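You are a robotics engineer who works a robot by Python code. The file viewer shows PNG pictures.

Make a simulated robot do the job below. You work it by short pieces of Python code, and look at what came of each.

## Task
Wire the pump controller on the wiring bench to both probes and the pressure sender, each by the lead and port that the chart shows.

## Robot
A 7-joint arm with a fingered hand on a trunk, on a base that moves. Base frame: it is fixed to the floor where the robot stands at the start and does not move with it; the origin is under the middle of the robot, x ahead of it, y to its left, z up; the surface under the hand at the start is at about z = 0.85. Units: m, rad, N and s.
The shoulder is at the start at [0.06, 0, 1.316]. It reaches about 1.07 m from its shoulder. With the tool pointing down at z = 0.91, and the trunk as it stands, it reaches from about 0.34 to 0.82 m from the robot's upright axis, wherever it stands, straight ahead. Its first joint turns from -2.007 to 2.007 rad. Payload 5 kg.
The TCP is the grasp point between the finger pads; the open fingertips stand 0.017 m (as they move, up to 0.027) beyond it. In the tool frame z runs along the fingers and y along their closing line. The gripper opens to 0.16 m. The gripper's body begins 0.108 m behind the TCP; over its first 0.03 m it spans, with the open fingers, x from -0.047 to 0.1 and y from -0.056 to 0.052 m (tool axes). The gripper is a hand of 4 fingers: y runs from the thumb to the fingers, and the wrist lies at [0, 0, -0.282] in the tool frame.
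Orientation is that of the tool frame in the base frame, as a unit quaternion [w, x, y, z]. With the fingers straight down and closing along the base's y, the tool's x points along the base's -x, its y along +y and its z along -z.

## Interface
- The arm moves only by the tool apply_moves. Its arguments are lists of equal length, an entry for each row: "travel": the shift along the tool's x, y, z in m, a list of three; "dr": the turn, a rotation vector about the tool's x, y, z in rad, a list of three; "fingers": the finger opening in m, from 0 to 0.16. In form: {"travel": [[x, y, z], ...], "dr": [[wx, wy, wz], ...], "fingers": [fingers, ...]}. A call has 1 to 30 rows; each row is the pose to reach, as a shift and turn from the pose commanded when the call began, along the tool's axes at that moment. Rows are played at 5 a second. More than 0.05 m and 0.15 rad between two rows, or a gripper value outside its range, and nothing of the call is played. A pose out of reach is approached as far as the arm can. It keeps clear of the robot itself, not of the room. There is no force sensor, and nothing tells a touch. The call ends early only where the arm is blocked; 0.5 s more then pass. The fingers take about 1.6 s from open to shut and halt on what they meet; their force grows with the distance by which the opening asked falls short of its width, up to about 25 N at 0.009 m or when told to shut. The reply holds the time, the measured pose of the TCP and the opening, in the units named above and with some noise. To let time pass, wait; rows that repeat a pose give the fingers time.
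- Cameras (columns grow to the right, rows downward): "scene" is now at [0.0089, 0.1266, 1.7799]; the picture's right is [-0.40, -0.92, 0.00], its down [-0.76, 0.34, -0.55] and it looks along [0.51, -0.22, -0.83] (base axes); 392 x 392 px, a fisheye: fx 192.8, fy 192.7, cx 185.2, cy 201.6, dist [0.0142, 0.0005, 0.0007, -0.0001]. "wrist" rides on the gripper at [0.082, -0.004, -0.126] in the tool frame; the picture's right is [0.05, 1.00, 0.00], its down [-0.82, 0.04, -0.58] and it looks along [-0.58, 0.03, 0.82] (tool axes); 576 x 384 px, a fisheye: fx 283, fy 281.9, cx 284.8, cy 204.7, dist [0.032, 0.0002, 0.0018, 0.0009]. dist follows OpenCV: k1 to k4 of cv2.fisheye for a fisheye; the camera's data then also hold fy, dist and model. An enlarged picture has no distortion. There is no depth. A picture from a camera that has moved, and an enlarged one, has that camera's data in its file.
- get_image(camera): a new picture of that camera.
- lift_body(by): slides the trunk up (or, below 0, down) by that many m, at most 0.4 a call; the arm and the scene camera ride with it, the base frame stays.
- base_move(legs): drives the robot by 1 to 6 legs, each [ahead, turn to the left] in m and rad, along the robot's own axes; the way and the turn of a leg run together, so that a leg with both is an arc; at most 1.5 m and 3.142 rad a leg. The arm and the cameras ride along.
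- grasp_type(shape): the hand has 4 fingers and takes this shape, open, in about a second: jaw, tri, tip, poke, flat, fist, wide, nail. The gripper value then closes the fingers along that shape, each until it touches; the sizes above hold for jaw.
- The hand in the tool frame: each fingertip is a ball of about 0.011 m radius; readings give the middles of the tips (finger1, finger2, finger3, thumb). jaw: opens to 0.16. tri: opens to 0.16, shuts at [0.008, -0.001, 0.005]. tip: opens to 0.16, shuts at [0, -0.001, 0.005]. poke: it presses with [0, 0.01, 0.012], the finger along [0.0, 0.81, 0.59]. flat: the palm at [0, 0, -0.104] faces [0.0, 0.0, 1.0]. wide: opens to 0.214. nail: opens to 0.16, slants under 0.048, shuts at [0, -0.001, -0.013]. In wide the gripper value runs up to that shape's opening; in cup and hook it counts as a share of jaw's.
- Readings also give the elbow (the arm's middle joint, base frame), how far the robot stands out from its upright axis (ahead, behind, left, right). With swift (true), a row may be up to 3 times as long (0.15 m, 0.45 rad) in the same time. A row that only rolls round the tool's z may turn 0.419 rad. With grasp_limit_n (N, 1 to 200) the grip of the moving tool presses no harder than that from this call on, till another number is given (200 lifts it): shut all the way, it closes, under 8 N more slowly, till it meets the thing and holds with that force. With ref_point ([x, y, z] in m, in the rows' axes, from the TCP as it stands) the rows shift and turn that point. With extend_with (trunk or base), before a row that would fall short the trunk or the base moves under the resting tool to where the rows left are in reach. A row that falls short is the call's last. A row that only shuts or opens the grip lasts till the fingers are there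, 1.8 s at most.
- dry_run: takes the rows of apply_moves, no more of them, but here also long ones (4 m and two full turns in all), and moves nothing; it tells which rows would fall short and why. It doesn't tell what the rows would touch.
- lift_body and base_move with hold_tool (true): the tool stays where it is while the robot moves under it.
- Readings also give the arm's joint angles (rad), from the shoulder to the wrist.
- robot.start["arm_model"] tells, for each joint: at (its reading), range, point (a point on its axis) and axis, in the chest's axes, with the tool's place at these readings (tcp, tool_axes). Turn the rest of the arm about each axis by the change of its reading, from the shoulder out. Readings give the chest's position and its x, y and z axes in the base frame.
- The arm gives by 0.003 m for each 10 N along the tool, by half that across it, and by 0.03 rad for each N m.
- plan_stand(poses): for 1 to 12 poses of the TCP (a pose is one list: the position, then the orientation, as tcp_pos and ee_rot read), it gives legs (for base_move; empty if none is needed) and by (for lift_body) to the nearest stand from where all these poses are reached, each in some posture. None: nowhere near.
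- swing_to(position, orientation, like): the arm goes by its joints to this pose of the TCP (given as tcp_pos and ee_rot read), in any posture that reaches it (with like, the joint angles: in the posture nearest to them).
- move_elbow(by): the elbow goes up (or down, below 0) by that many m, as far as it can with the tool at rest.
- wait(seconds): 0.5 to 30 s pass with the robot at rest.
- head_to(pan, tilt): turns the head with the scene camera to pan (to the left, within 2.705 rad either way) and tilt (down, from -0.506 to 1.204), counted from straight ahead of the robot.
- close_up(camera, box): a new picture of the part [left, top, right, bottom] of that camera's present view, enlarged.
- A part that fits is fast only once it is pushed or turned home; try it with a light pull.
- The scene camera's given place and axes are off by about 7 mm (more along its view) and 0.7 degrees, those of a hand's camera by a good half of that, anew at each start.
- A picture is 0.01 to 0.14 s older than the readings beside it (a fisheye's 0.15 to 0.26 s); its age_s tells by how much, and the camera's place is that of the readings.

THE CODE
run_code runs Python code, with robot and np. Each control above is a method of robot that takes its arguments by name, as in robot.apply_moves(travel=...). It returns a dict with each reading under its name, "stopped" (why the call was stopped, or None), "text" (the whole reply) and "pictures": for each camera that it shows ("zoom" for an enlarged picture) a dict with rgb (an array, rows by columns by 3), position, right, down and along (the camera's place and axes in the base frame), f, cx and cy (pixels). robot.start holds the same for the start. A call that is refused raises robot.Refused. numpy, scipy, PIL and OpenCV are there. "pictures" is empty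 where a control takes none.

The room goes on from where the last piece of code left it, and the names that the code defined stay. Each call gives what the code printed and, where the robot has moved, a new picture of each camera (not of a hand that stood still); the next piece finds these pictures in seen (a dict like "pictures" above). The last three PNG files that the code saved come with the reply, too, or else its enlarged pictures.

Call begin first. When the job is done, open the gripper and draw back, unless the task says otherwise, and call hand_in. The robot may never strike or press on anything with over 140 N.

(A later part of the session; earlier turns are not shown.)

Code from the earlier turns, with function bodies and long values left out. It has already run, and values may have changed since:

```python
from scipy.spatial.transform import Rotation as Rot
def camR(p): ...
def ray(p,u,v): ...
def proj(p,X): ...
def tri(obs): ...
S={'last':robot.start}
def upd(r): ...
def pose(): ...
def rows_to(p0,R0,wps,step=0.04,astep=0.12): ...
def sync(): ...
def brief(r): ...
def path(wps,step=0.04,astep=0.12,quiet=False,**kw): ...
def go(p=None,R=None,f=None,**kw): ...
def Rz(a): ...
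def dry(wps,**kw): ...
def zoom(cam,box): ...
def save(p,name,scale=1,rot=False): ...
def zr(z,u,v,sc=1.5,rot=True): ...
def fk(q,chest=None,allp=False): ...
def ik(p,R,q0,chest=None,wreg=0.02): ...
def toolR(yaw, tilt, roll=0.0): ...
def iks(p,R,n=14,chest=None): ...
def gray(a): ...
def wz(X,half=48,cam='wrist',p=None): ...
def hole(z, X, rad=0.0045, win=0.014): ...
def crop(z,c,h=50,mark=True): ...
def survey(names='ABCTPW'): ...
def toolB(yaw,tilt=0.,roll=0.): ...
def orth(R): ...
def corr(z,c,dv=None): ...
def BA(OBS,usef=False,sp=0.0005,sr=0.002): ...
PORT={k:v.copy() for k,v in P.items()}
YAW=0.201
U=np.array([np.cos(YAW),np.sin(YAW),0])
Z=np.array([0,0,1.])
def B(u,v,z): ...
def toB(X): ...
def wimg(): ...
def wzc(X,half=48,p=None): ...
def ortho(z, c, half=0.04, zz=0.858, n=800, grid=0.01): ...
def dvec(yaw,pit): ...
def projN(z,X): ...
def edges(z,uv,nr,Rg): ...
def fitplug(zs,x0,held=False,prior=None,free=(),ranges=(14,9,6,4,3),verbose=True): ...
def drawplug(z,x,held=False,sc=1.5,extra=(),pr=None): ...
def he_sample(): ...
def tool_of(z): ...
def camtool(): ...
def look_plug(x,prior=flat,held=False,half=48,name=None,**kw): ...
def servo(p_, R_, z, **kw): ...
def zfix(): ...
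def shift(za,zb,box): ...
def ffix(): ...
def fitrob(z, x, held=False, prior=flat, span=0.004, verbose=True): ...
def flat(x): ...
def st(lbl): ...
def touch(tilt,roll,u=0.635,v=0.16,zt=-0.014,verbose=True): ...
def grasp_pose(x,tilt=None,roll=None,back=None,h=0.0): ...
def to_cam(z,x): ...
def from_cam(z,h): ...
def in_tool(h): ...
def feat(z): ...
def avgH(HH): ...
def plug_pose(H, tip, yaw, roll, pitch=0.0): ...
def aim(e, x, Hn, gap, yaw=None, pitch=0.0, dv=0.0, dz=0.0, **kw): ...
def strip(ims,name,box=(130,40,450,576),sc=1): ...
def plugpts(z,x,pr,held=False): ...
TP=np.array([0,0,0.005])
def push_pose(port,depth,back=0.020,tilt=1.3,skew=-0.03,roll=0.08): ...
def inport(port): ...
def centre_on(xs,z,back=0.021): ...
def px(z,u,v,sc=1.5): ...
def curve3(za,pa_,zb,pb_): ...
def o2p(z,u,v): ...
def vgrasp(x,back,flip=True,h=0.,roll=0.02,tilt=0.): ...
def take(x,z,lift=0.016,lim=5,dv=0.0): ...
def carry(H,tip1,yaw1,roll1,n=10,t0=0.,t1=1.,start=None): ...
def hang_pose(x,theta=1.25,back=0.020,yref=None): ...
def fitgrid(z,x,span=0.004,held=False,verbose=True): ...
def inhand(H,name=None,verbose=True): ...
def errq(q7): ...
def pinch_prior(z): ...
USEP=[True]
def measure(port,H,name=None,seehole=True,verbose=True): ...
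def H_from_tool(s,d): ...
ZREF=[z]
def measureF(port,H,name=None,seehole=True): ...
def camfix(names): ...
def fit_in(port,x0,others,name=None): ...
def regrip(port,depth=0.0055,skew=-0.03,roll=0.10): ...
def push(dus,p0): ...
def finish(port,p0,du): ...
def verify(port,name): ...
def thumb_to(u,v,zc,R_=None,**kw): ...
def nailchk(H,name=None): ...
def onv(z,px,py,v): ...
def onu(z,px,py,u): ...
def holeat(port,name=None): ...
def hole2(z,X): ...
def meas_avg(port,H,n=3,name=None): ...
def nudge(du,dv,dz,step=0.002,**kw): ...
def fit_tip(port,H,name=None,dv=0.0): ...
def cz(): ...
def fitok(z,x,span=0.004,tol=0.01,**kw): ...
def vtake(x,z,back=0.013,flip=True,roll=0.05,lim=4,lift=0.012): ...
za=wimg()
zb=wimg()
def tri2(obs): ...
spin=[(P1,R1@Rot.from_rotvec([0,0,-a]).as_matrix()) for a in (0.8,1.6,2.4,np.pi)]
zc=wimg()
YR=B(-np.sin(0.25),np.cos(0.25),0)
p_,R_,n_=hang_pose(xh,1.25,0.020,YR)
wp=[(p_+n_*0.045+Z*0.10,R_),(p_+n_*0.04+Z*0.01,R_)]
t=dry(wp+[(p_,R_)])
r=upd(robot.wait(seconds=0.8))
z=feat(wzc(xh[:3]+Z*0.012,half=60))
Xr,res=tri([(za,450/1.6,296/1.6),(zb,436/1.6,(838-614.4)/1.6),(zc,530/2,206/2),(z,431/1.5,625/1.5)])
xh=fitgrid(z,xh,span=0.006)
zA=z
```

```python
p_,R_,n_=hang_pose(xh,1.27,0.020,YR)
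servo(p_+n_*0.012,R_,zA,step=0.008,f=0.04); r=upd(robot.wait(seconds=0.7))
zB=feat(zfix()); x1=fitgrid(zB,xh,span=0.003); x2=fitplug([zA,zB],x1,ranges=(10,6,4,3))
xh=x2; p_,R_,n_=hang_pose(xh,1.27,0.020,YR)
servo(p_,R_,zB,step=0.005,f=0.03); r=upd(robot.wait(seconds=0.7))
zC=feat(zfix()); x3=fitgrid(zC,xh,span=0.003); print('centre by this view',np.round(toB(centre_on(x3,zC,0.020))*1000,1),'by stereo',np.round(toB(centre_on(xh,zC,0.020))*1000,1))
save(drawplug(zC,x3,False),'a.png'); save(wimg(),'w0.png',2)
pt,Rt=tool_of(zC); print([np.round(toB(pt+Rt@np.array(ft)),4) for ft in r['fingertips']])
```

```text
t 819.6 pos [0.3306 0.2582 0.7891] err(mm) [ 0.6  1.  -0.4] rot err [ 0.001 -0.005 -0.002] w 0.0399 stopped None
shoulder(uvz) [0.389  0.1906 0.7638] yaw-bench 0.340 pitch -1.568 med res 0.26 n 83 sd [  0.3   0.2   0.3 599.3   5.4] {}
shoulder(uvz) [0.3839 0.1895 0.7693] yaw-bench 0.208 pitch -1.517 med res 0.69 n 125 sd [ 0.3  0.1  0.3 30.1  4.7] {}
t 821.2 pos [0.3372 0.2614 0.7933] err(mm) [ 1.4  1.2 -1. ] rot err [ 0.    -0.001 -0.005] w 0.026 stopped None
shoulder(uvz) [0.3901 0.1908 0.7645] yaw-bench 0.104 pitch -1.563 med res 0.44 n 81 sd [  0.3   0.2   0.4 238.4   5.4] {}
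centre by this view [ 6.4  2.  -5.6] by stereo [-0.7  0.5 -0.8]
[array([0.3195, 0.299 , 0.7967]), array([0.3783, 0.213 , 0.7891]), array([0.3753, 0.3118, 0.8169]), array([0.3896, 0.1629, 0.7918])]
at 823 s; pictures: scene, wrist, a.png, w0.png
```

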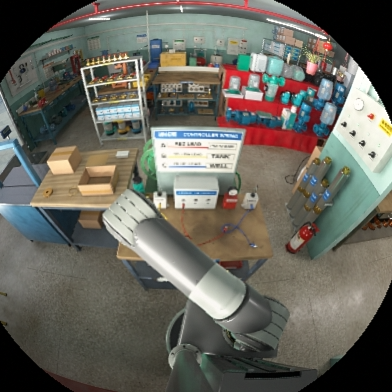

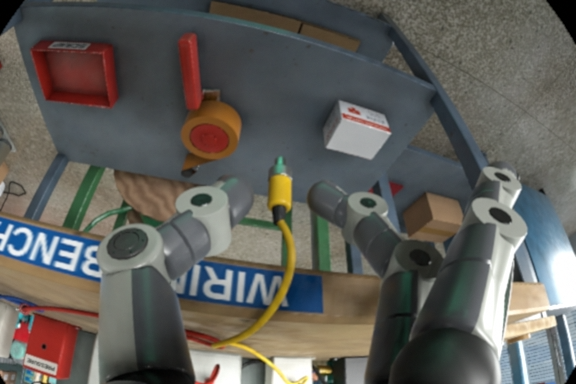

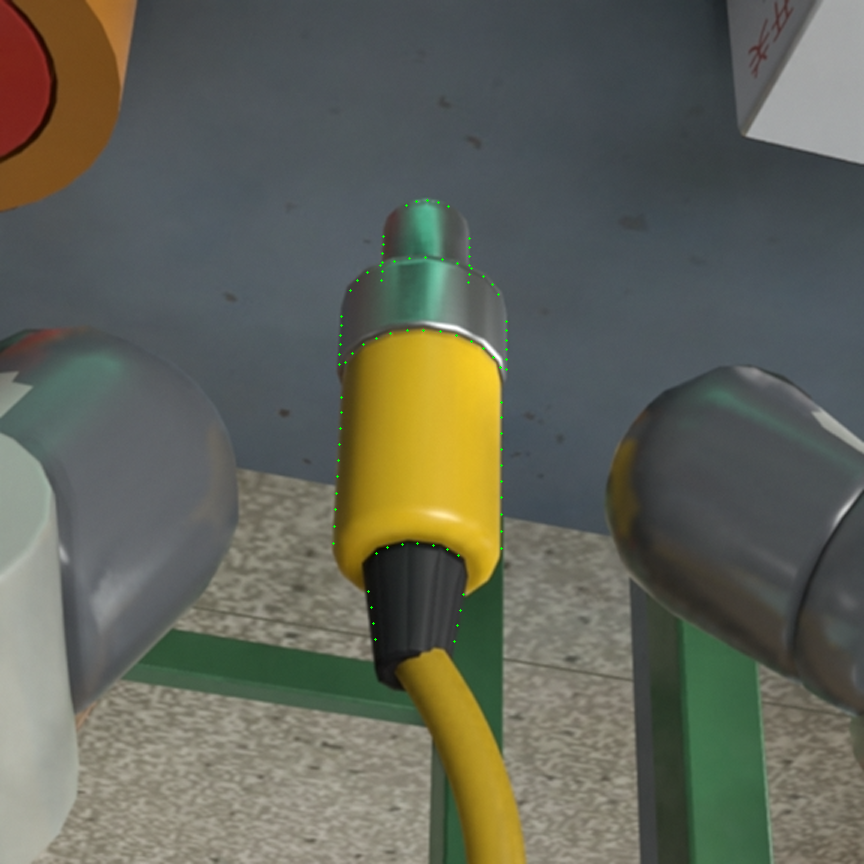

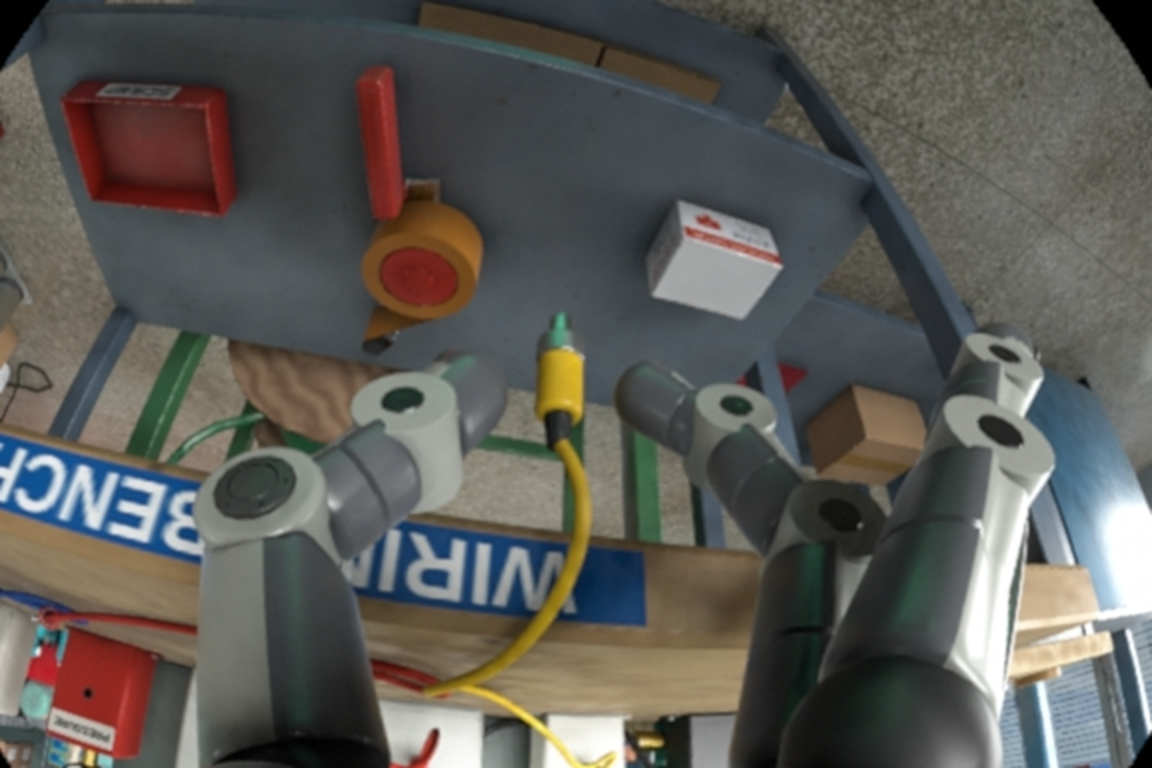

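```python
xh=x3.copy(); p_,R_,n_=hang_pose(xh,1.27,0.020,YR)
servo(p_,R_,zC,step=0.004,f=0.026); r=upd(robot.wait(seconds=0.7))
zC=feat(zfix()); x3=fitgrid(zC,xh,span=0.003); d=centre_on(x3,zC,0.020); print('centre by this view',np.round(toB(d)*1000,1))
if np.linalg.norm(d)>0.0009:
    go(S['cmd'][0]+d*0.8,step=0.004,quiet=True); r=upd(robot.wait(seconds=0.6))
    zC=feat(zfix()); x3=fitgrid(zC,x3,span=0.002); d=centre_on(x3,zC,0.020); print('centre by this view',np.round(toB(d)*1000,1))
save(drawplug(zC,x3,False),'a.png'); print(r['fingertips'])
```

```text
t 824.0 pos [0.3428 0.2635 0.7898] err(mm) [ 1. -0.  1.] rot err [ 0.001 -0.004 -0.002] w 0.0262 stopped None
shoulder(uvz) [0.3912 0.1913 0.7625] yaw-bench 0.359 pitch -1.565 med res 0.46 n 84 sd [  0.3   0.2   0.4 322.8   5.1] {}
centre by this view [ 0.7  0.6 -0.9]
shoulder(uvz) [0.391  0.1914 0.7635] yaw-bench 0.397 pitch -1.562 med res 0.29 n 83 sd [  0.3   0.2   0.4 210.    5.3] {}
centre by this view [ 0.3 -0.6  0.5]
[[0.03, 0.1209, -0.0117], [0.0011, 0.0234, 0.0055], [-0.0305, 0.1247, -0.015], [-0.0003, -0.026, 0.0043]]
at 826 s; pictures: scene, wrist, a.png
```

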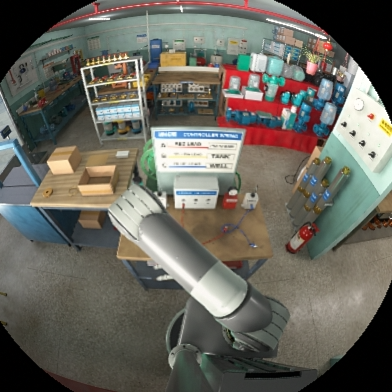

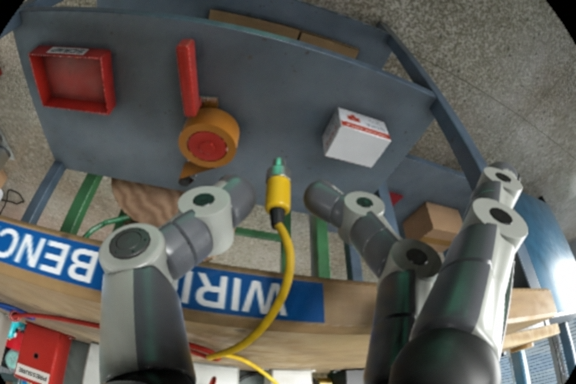

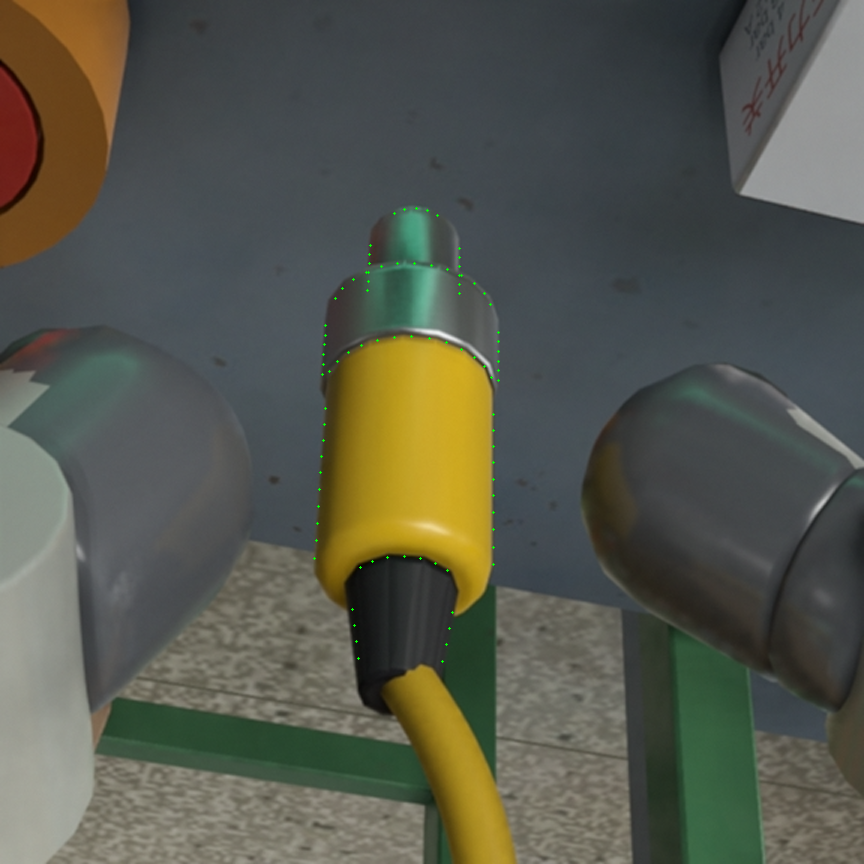

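```python
Hy=to_cam(zC,x3)
r=go(f=0.0,grasp_limit_n=8,quiet=True); r=upd(robot.wait(seconds=0.8)); print(r['width'],r['fingertips'])
Hy,z,x=inhand(Hy,'a.png')
```

```text
0.0104 [[0.0296, 0.1001, 0.0015], [-0.0002, 0.0142, 0.0058], [-0.0303, 0.0986, 0.0031], [-0.0004, -0.0179, 0.0038]]
t 828.0 axis off pinch mm [ 0.9 -0.3 -0.3] back 18.1 d [ 0.3   -0.029  0.953] w 0.0104
at 828 s; pictures: scene, wrist, a.png
```

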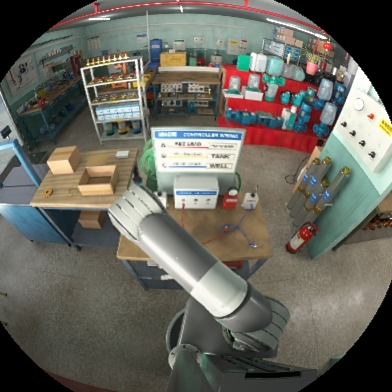

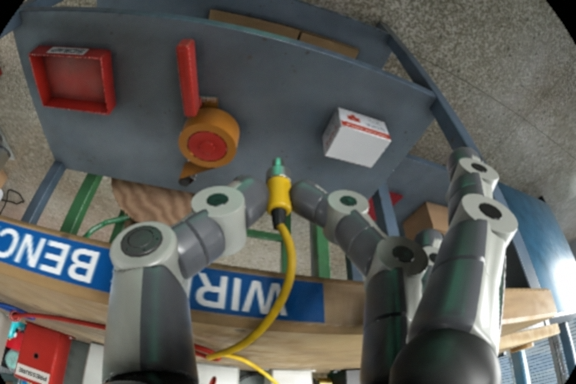

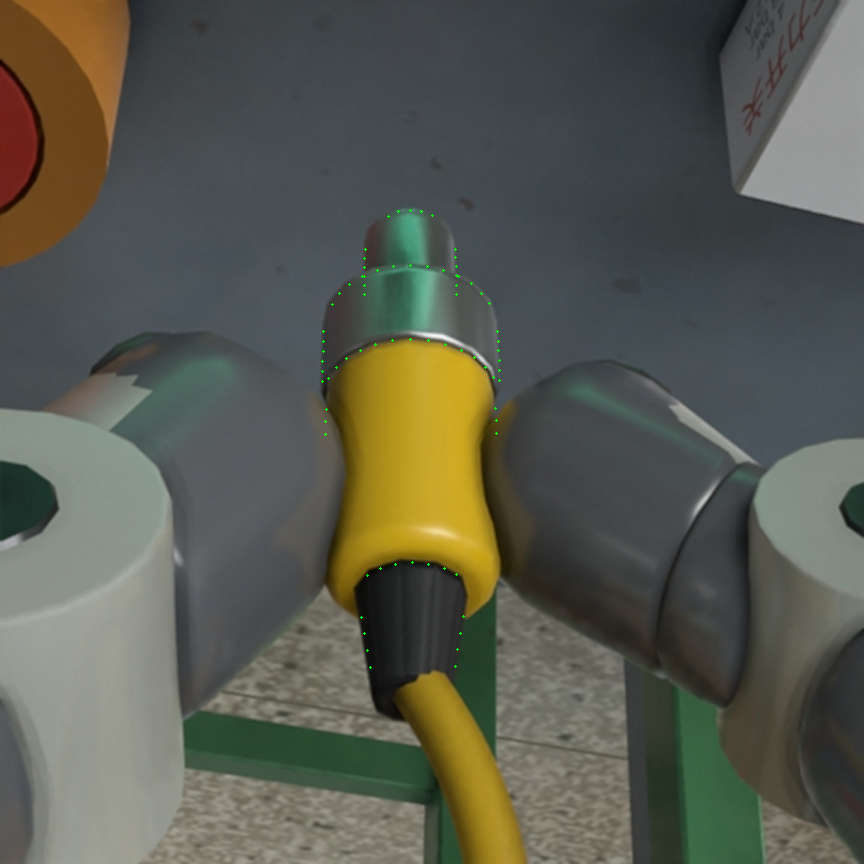

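```python
pc,Rc=S['cmd']
Rup=toolB(YAW,0.15)
wp=[(pc-U*0.012+Z*0.01,Rc),(B(0.37,0.185,0.90),Rc),(B(0.43,0.16,0.98),toolB(YAW+0.1,0.25)),(B(0.51,0.13,1.03),Rup)]
t=dry(wp); print(t); assert 'every row' in t
path(wp[:2],step=0.015); r=upd(robot.wait(seconds=0.5)); Hy,z,x=inhand(Hy); za=wimg()
path(wp[2:],step=0.015); r=upd(robot.wait(seconds=0.5)); Hy,z,x=inhand(Hy); zb=wimg(); print(r['joint angles'])
save(np.vstack([za['rgb'],zb['rgb']]),'w0.png',1.6); save(zoom('scene',[140,180,260,300]),'s.png',2)
```

```text
every row is in reach
fingertips at the last pose, as now bent (base frame): [[0.425, 0.321, 1.023], [0.472, 0.243, 1.024], [0.484, 0.332, 1.031], [0.478, 0.212, 1.026]]
t 830.3 pos [0.3261 0.254  0.8995] err(mm) [ 0.5 -1.1 -0.5] rot err [ 0.003 -0.003 -0.002] w 0.0104 stopped None
t 830.8 axis off pinch mm [ 1.6 -0.4 -0.5] back 17.5 d [ 0.298 -0.028  0.954] w 0.0104
t 834.0 pos [0.4743 0.2281 1.031 ] err(mm) [ 0.5 -1.1  1. ] rot err [0.    0.003 0.006] w 0.0103 stopped None
t 834.6 axis off pinch mm [ 0.2 -0.2 -0.1] back 18.9 d [ 0.314 -0.031  0.949] w 0.0103
[-0.485, 0.433, 0.054, 2.173, -0.298, 0.466, -1.199]
at 835 s; pictures: scene, wrist, w0.png, s.png
```

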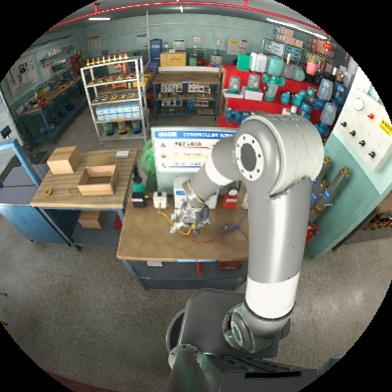

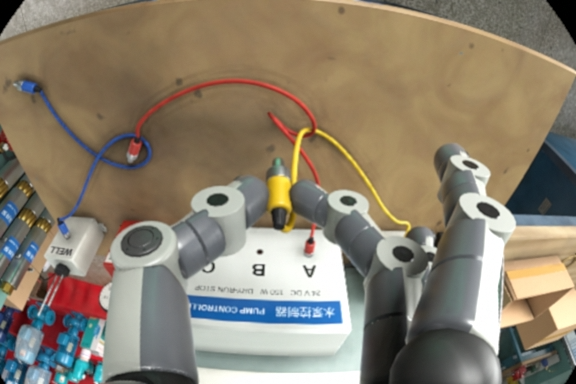

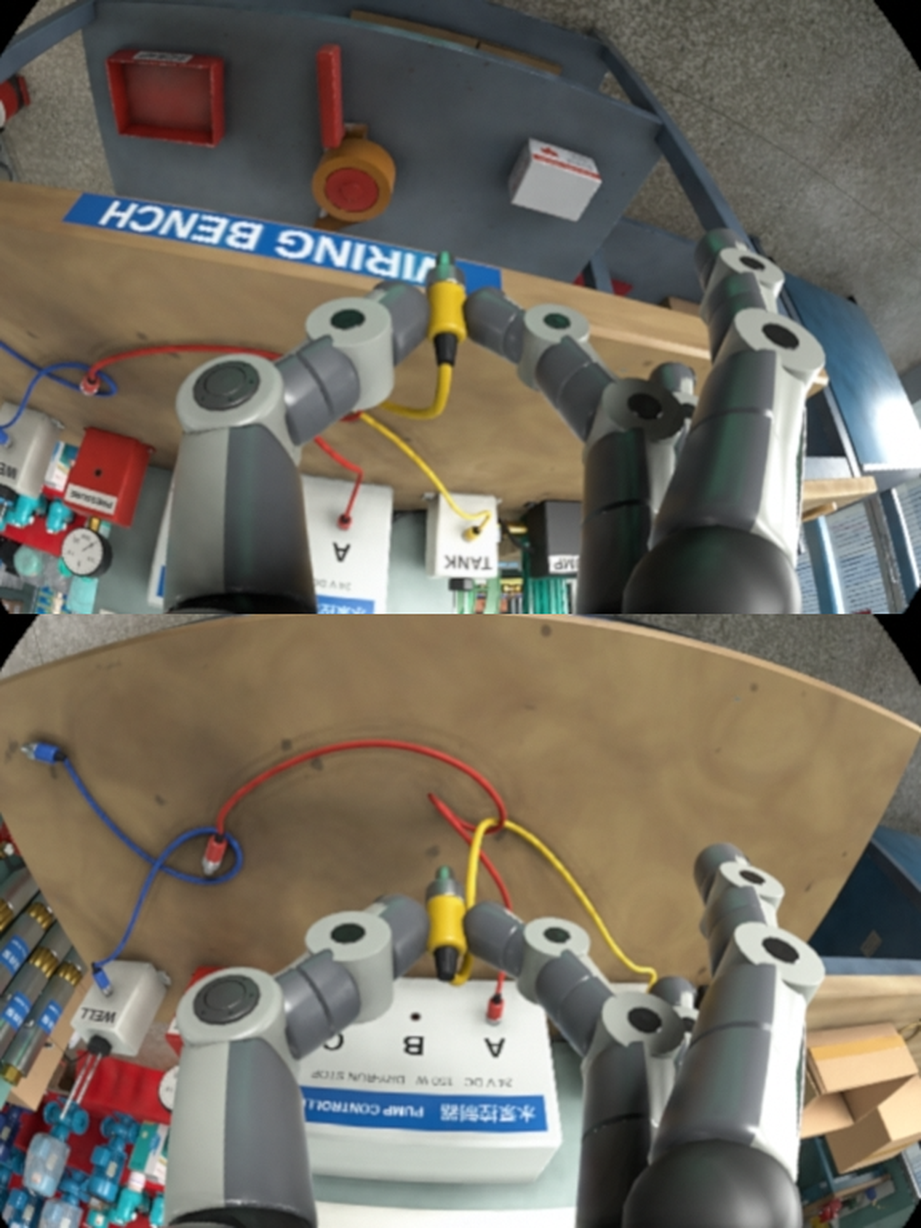

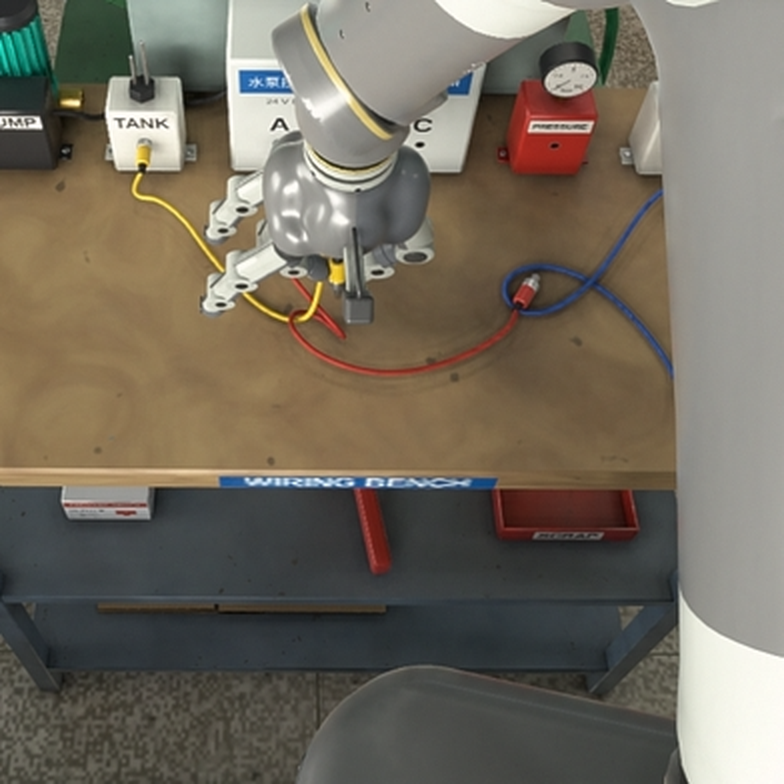

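```python
pc,Rc=S['cmd']
spin=[(pc+B(0.03,0,0.0)*(a/np.pi),Rc@Rot.from_rotvec([0,0,a]).as_matrix()) for a in (0.8,1.6,2.4,np.pi)]
t=dry(spin[:2]); print(t); assert 'every row' in t
path(spin[:2],astep=0.12); r=upd(robot.wait(seconds=0.5)); za=wimg()
t=dry(spin[2:]); print(t); assert 'every row' in t
path(spin[2:],astep=0.12); r=upd(robot.wait(seconds=0.5)); Hy,z,x=inhand(Hy); zb=wimg(); print(r['joint angles'])
save(np.vstack([za['rgb'],zb['rgb']]),'w0.png',1.6)
wp=[(B(0.58,0.115,1.01),toolR(YAW,0.6,0.0)),(B(0.63,0.106,0.98),toolR(YAW,1.0,0.05)),plug_pose(Hy,B(0.70,0.106,0.94),YAW,0.10),plug_pose(Hy,B(0.715,0.106,0.90),YAW,0.10)]
print(dry(wp))
```

```text
every row is in reach
fingertips at the last pose, as now bent (base frame): [[0.577, 0.278, 1.039], [0.503, 0.235, 1.026], [0.587, 0.219, 1.04], [0.472, 0.229, 1.023]]
t 837.8 pos [0.4882 0.2325 1.0296] err(mm) [-0.5  0.2 -0.4] rot err [ 0.    -0.001 -0.003] w 0.0103 stopped None
every row is in reach
fingertips at the last pose, as now bent (base frame): [[0.552, 0.148, 1.029], [0.507, 0.222, 1.024], [0.494, 0.136, 1.021], [0.5, 0.253, 1.026]]
t 841.4 pos [0.5038 0.2374 1.0301] err(mm) [0.6 2.2 0.1] rot err [-0.001  0.003 -0.004] w 0.0103 stopped None
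t 841.9 axis off pinch mm [-0.5 -0.4  0.2] back 19.5 d [ 0.333 -0.038  0.942] w 0.0103
[-1.131, 0.606, -0.728, 2.082, 0.541, 0.628, 1.136]
every row is in reach
fingertips at the last pose, as now bent (base frame): [[0.674, 0.151, 0.938], [0.653, 0.226, 0.901], [0.655, 0.142, 0.882], [0.646, 0.258, 0.899]]
at 842 s; pictures: scene, wrist, w0.png
```

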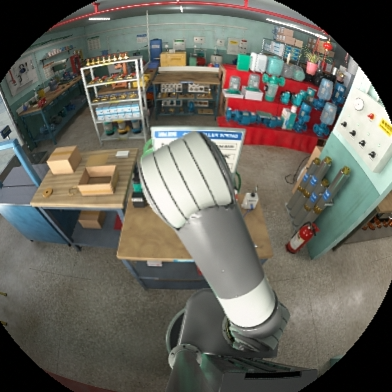

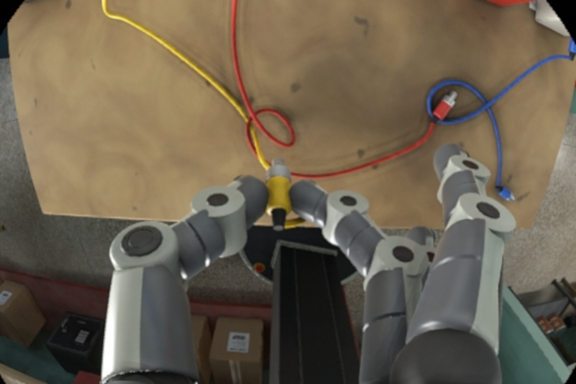

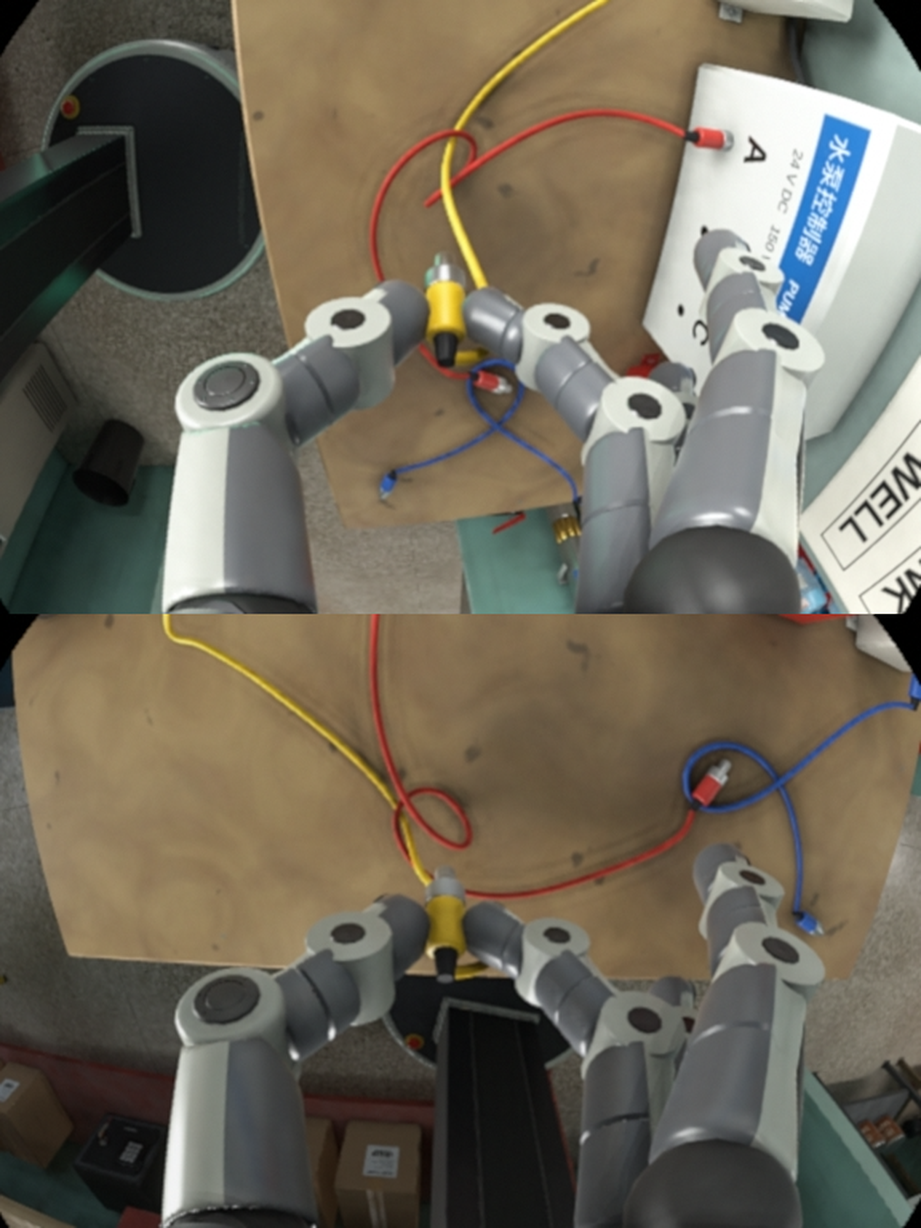

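```python
path(wp[:2],step=0.02,astep=0.09); r=upd(robot.wait(seconds=0.5)); Hy,z,x=inhand(Hy); za=wimg(); print(r['joint angles'])
path(wp[2:3],step=0.015,astep=0.08); r=upd(robot.wait(seconds=0.5)); Hy,z,x=inhand(Hy); zb=wimg(); print(r['joint angles'])
save(np.vstack([za['rgb'],zb['rgb']]),'w0.png',1.6)
```

```text
t 844.5 pos [0.5959 0.2292 0.9795] err(mm) [-0.3 -0.4 -0.5] rot err [-0.    -0.002 -0.   ] w 0.0102 stopped None
t 845.0 axis off pinch mm [-2.6 -0.1  0.9] back 21.1 d [ 0.327 -0.035  0.944] w 0.0102
[-0.37, 0.843, 0.192, 2.3, 0.756, -1.232, 1.691]
t 846.2 pos [0.6308 0.2373 0.9412] err(mm) [ 0.6  0.7 -1. ] rot err [-0.003  0.003  0.002] w 0.0102 stopped None
t 846.8 axis off pinch mm [-6.1 -0.   2.2] back 24.0 d [ 0.337 -0.048  0.94 ] w 0.0102
[-0.433, 1.115, 0.14, 2.128, 0.887, -1.639, 1.871]
at 847 s; pictures: scene, wrist, w0.png
```

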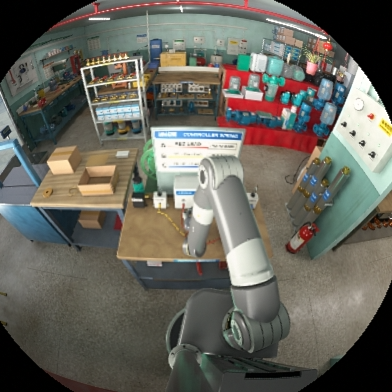

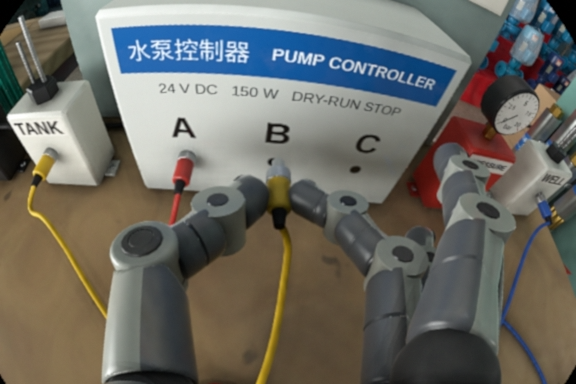

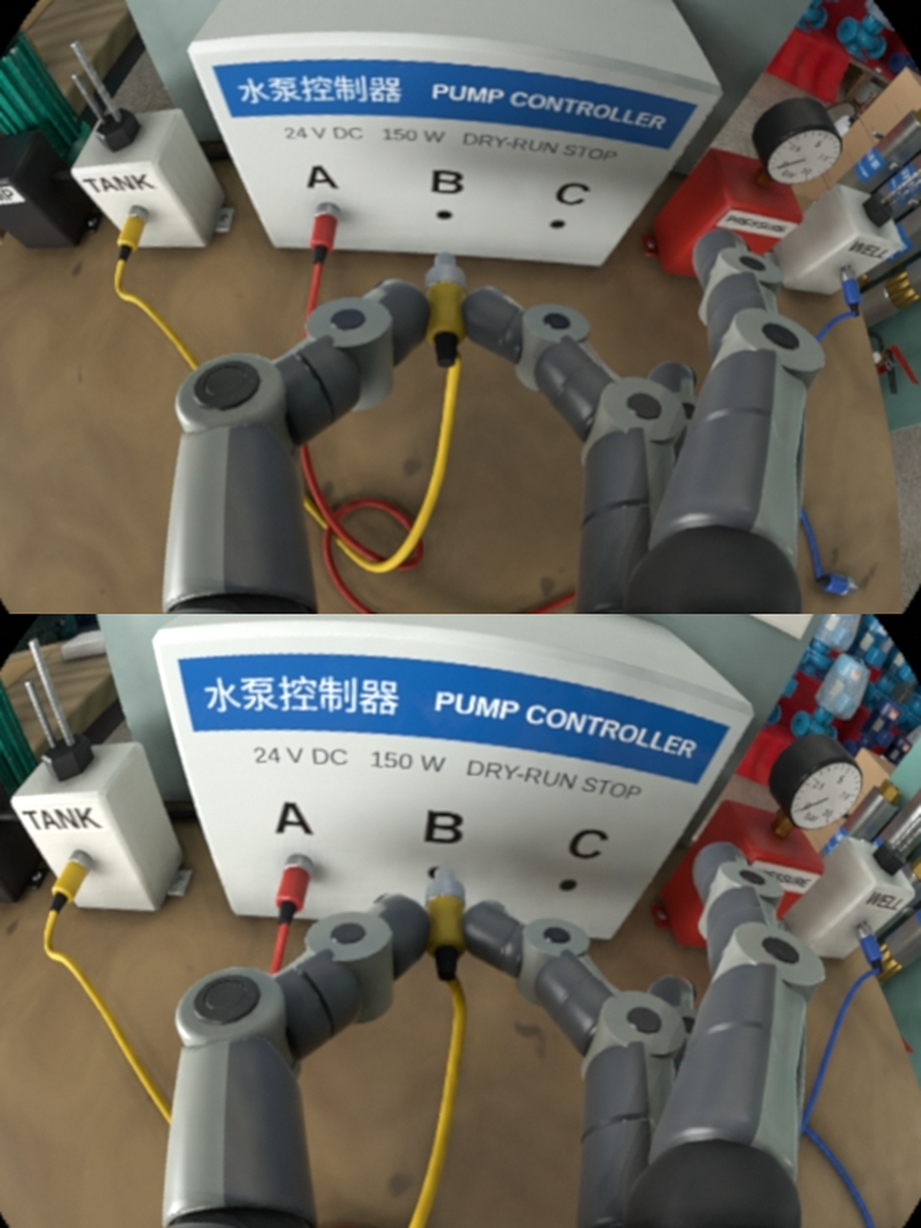

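```python
OFF=[0.0003]; USEP[0]=True
Hy=H_from_tool(TP+np.array([0.31,-0.035,0.95])*0.0185+np.array([0,-0.0003,0]),[0.31,-0.035,0.95])
wp=[plug_pose(Hy,B(0.712,0.106,0.902),YAW,0.10)]
t=dry(wp); print(t); assert 'every row' in t
path(wp,step=0.01); r=upd(robot.wait(seconds=0.6))
e,x,Hy,z=measure('B',Hy,'a.png'); print('back',(in_tool(Hy)[0]-TP)@in_tool(Hy)[1]); ZREF[0]=z
save(wimg(),'w0.png',2)
```

```text
every row is in reach
fingertips at the last pose, as now bent (base frame): [[0.672, 0.151, 0.94], [0.651, 0.226, 0.903], [0.654, 0.142, 0.883], [0.644, 0.257, 0.9]]
t 848.1 pos [0.6438 0.2397 0.903 ] err(mm) [ 0.9  0.5 -0.6] rot err [ 0.     0.    -0.005] w 0.0102 stopped None
no hole seen
tip-hole mm (u,v,z) [-19.81   1.24   0.85] yaw 0.002 pitch -0.017 cam shift [0. 0. 0.] in tool [ 5.9 -1.1 22.9] [ 0.297 -0.042  0.954] cmd [0.6777 0.106  0.9036]
back 0.01883551100859192
at 849 s; pictures: scene, wrist, a.png, w0.png
```

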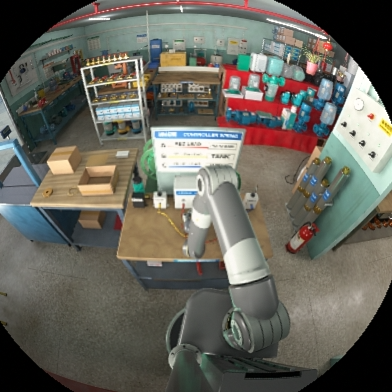

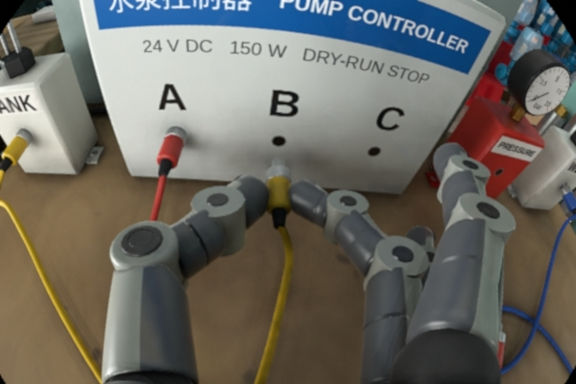

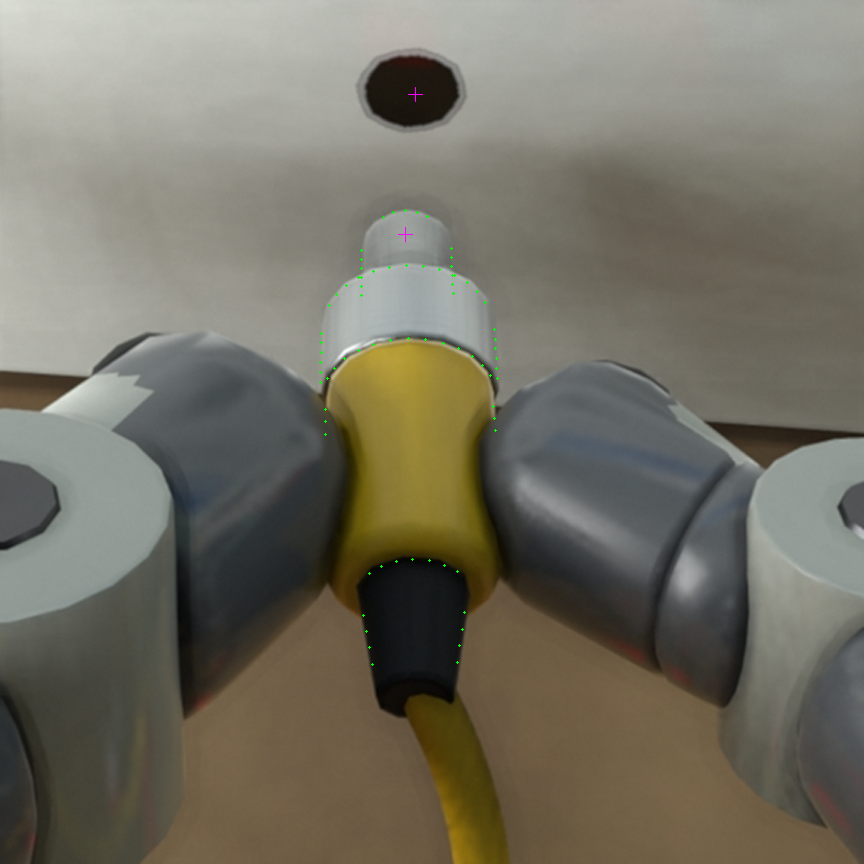

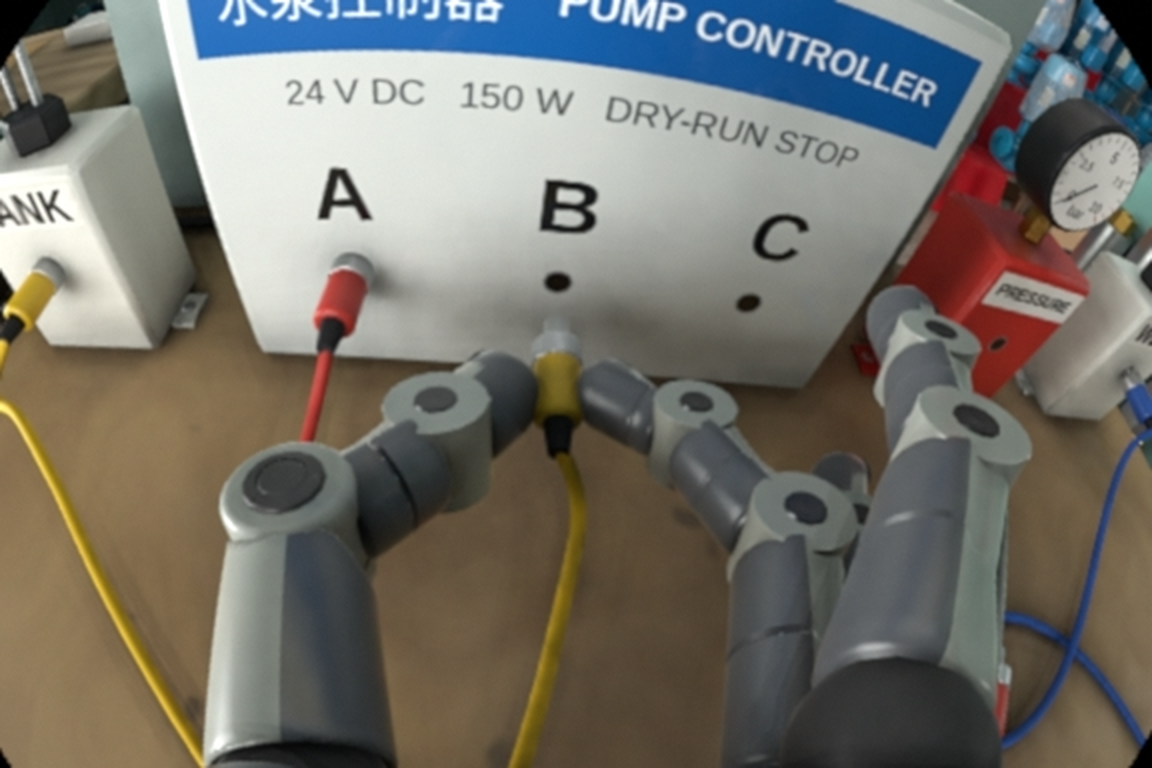

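```python
e,x,z=measureF('B',Hy)
aim(e,x,Hy,0.009,yaw=0.0,step=0.005)
e,x,z=measureF('B',Hy,'b.png')
aim(e,x,Hy,0.003,step=0.003)
e,x,z=measureF('B',Hy,'a.png',seehole=False)
def camfix2(port):
    X=PORT[port]; z=wzc(X,half=30); h=hole(z,X,win=0.009)
    if h is None: return None
    d=ray(z,*h[0]); return z['position']+d*((X-z['position'])@d)-X
print(np.round(toB(camfix2('C'))*1000,1))
```

```text
tip-hole mm (u,v,z) [-20.01   0.88   0.66] yaw 0.002 pitch -0.017 cam shift [0.2 0.4 0.2] cmd [0.6777 0.106  0.9036] plug px shift (0, 0, 1.0) (0, 0, 1.0)
tip-hole mm (u,v,z) [-9.53  0.33  0.44] yaw 0.002 pitch 0.004 cam shift [-0.3  0.4 -0.4] cmd [0.6887 0.1052 0.9023] plug px shift (0, 0, 0.86) (0, 0, 0.99)
tip-hole mm (u,v,z) [-2.14 -1.03  0.3 ] yaw 0.001 pitch 0.002 cam shift [0. 0. 0.] cmd [0.6953 0.1049 0.9019] plug px shift (0, 0, 0.78) (0, 1, 0.99)
[ 0.3 -0.6  0.8]
at 852 s; pictures: scene, wrist, b.png, a.png
```

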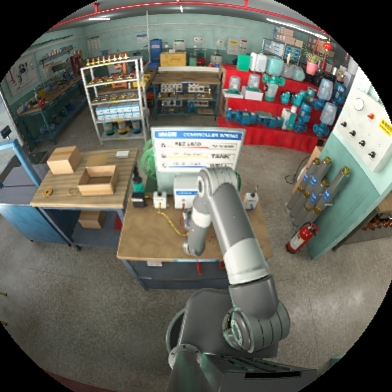

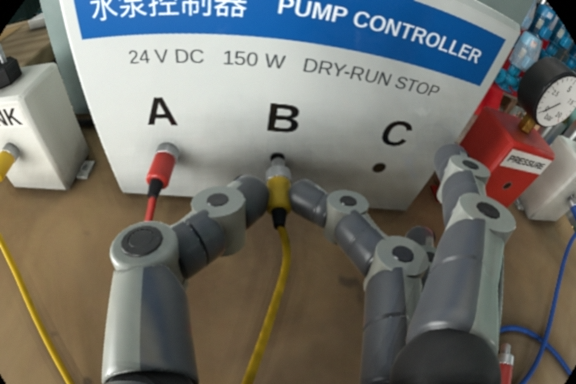

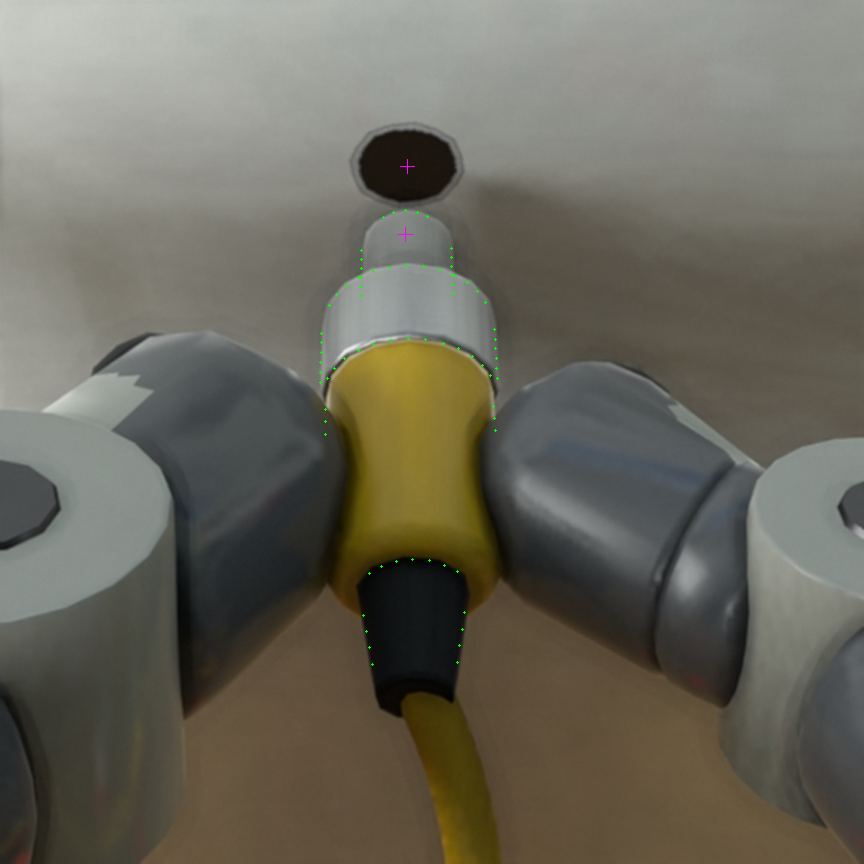

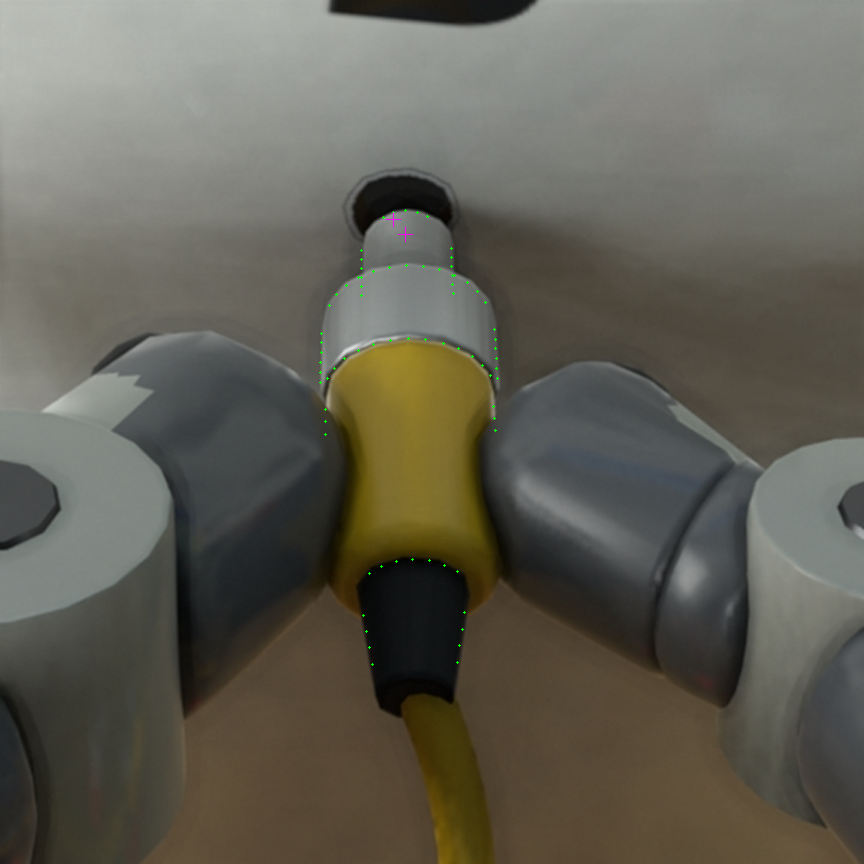

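```python
z0=z
nudge(2.0,0.35,0.3,step=0.001); z1=zfix(); print(shift(ZREF[0],z1,(240,205,315,240)),shift(ZREF[0],z1,(240,350,325,470)))
nudge(2.0,0,0,step=0.001,grasp_limit_n=14); z2=zfix(); print(shift(ZREF[0],z2,(240,205,315,240)),shift(ZREF[0],z2,(240,350,325,470)))
for zq in (z0,z1,z2): print(np.round(toB(tool_of(zq)[0]),4))
print(S['last']['width'],toB(S['cmd'][0]),toB(pose()[0]))
strip([z0,z1,z2],'a.png',box=(100,60,476,556),sc=1.3)
```

```text
(0, 0, 0.73) (0, 1, 0.99)
(-1, 1, 0.77) (2, 2, 0.98)
[0.696  0.1049 0.9015]
[0.6967 0.1056 0.902 ]
[0.6991 0.1055 0.9016]
0.0102 [0.6993 0.1052 0.9022] [0.7006 0.1051 0.9019]
at 855 s; pictures: scene, wrist, a.png
```

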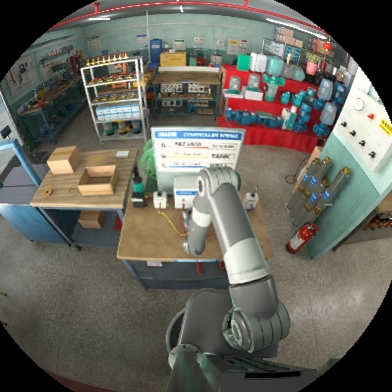

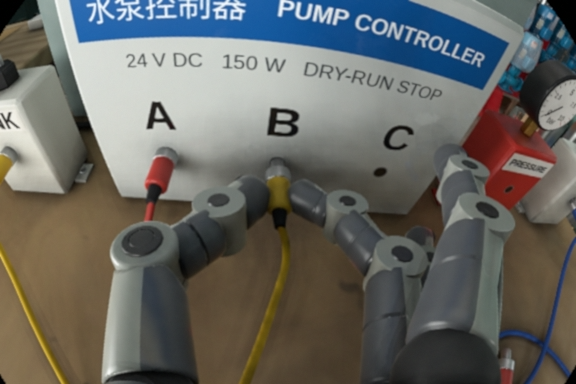

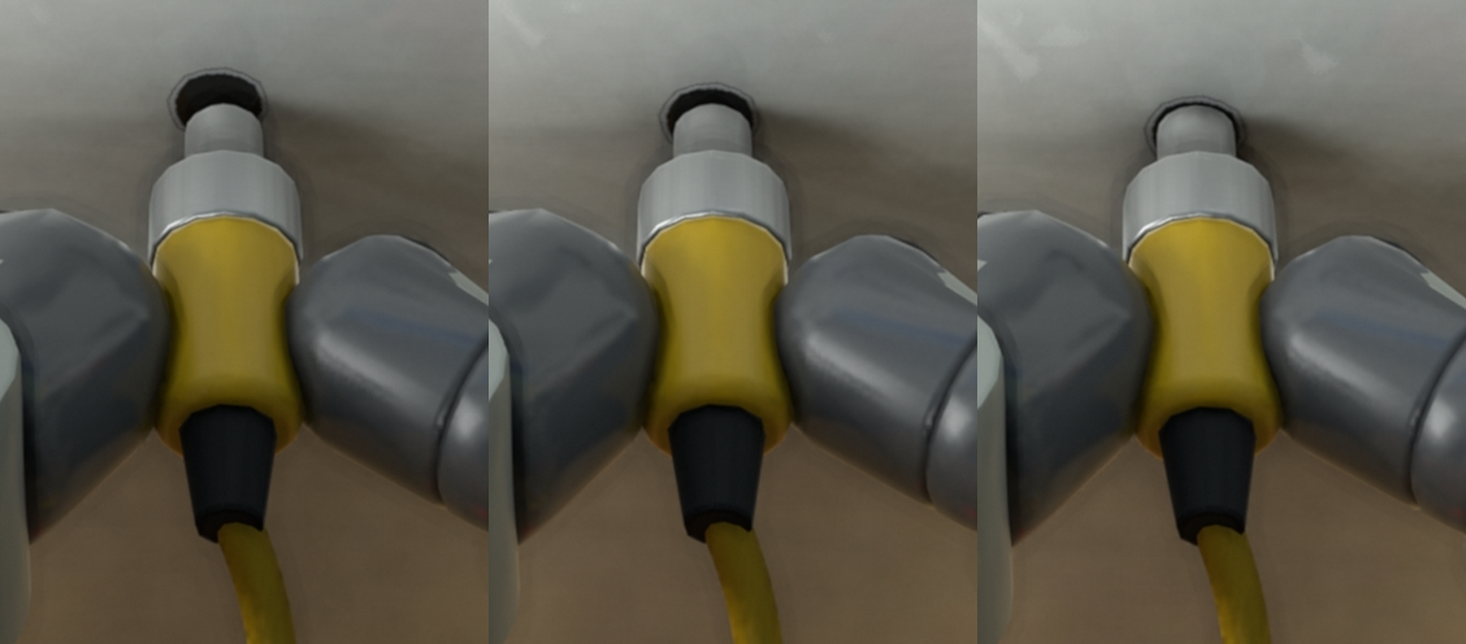

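```python
z0=z2
nudge(2.2,0.1,0,step=0.001,grasp_limit_n=20); z1=zfix(); print(shift(ZREF[0],z1,(240,205,315,240)),shift(ZREF[0],z1,(240,350,325,470)))
nudge(2.0,0,0,step=0.001); z2=zfix(); print(shift(ZREF[0],z2,(240,205,315,240)),shift(ZREF[0],z2,(240,350,325,470)))
for zq in (z0,z1,z2): print(np.round(toB(tool_of(zq)[0]),4))
print(S['last']['width'],toB(S['cmd'][0]),toB(pose()[0]))
strip([z0,z1,z2],'a.png',box=(100,60,476,556),sc=1.3)
x,z,Hn=fit_in('B',from_cam(z2,Hy),['C'],'b.png')
```

```text
(0, 4, 0.84) (5, 4, 0.98)
(1, 5, 0.8) (5, 5, 0.98)
[0.6991 0.1055 0.9016]
[0.7    0.1054 0.9017]
[0.7029 0.1061 0.903 ]
0.0107 [0.7035 0.1053 0.9022] [0.7022 0.1051 0.9032]
depth mm 3.9 yaw 0.024 pitch 0.007 axis off pinch [-0.7  0.1  0.2] back 19.1 d [ 0.302 -0.064  0.951] sh [1.1 0.2 0.9] 1
at 858 s; pictures: scene, wrist, a.png, b.png
```

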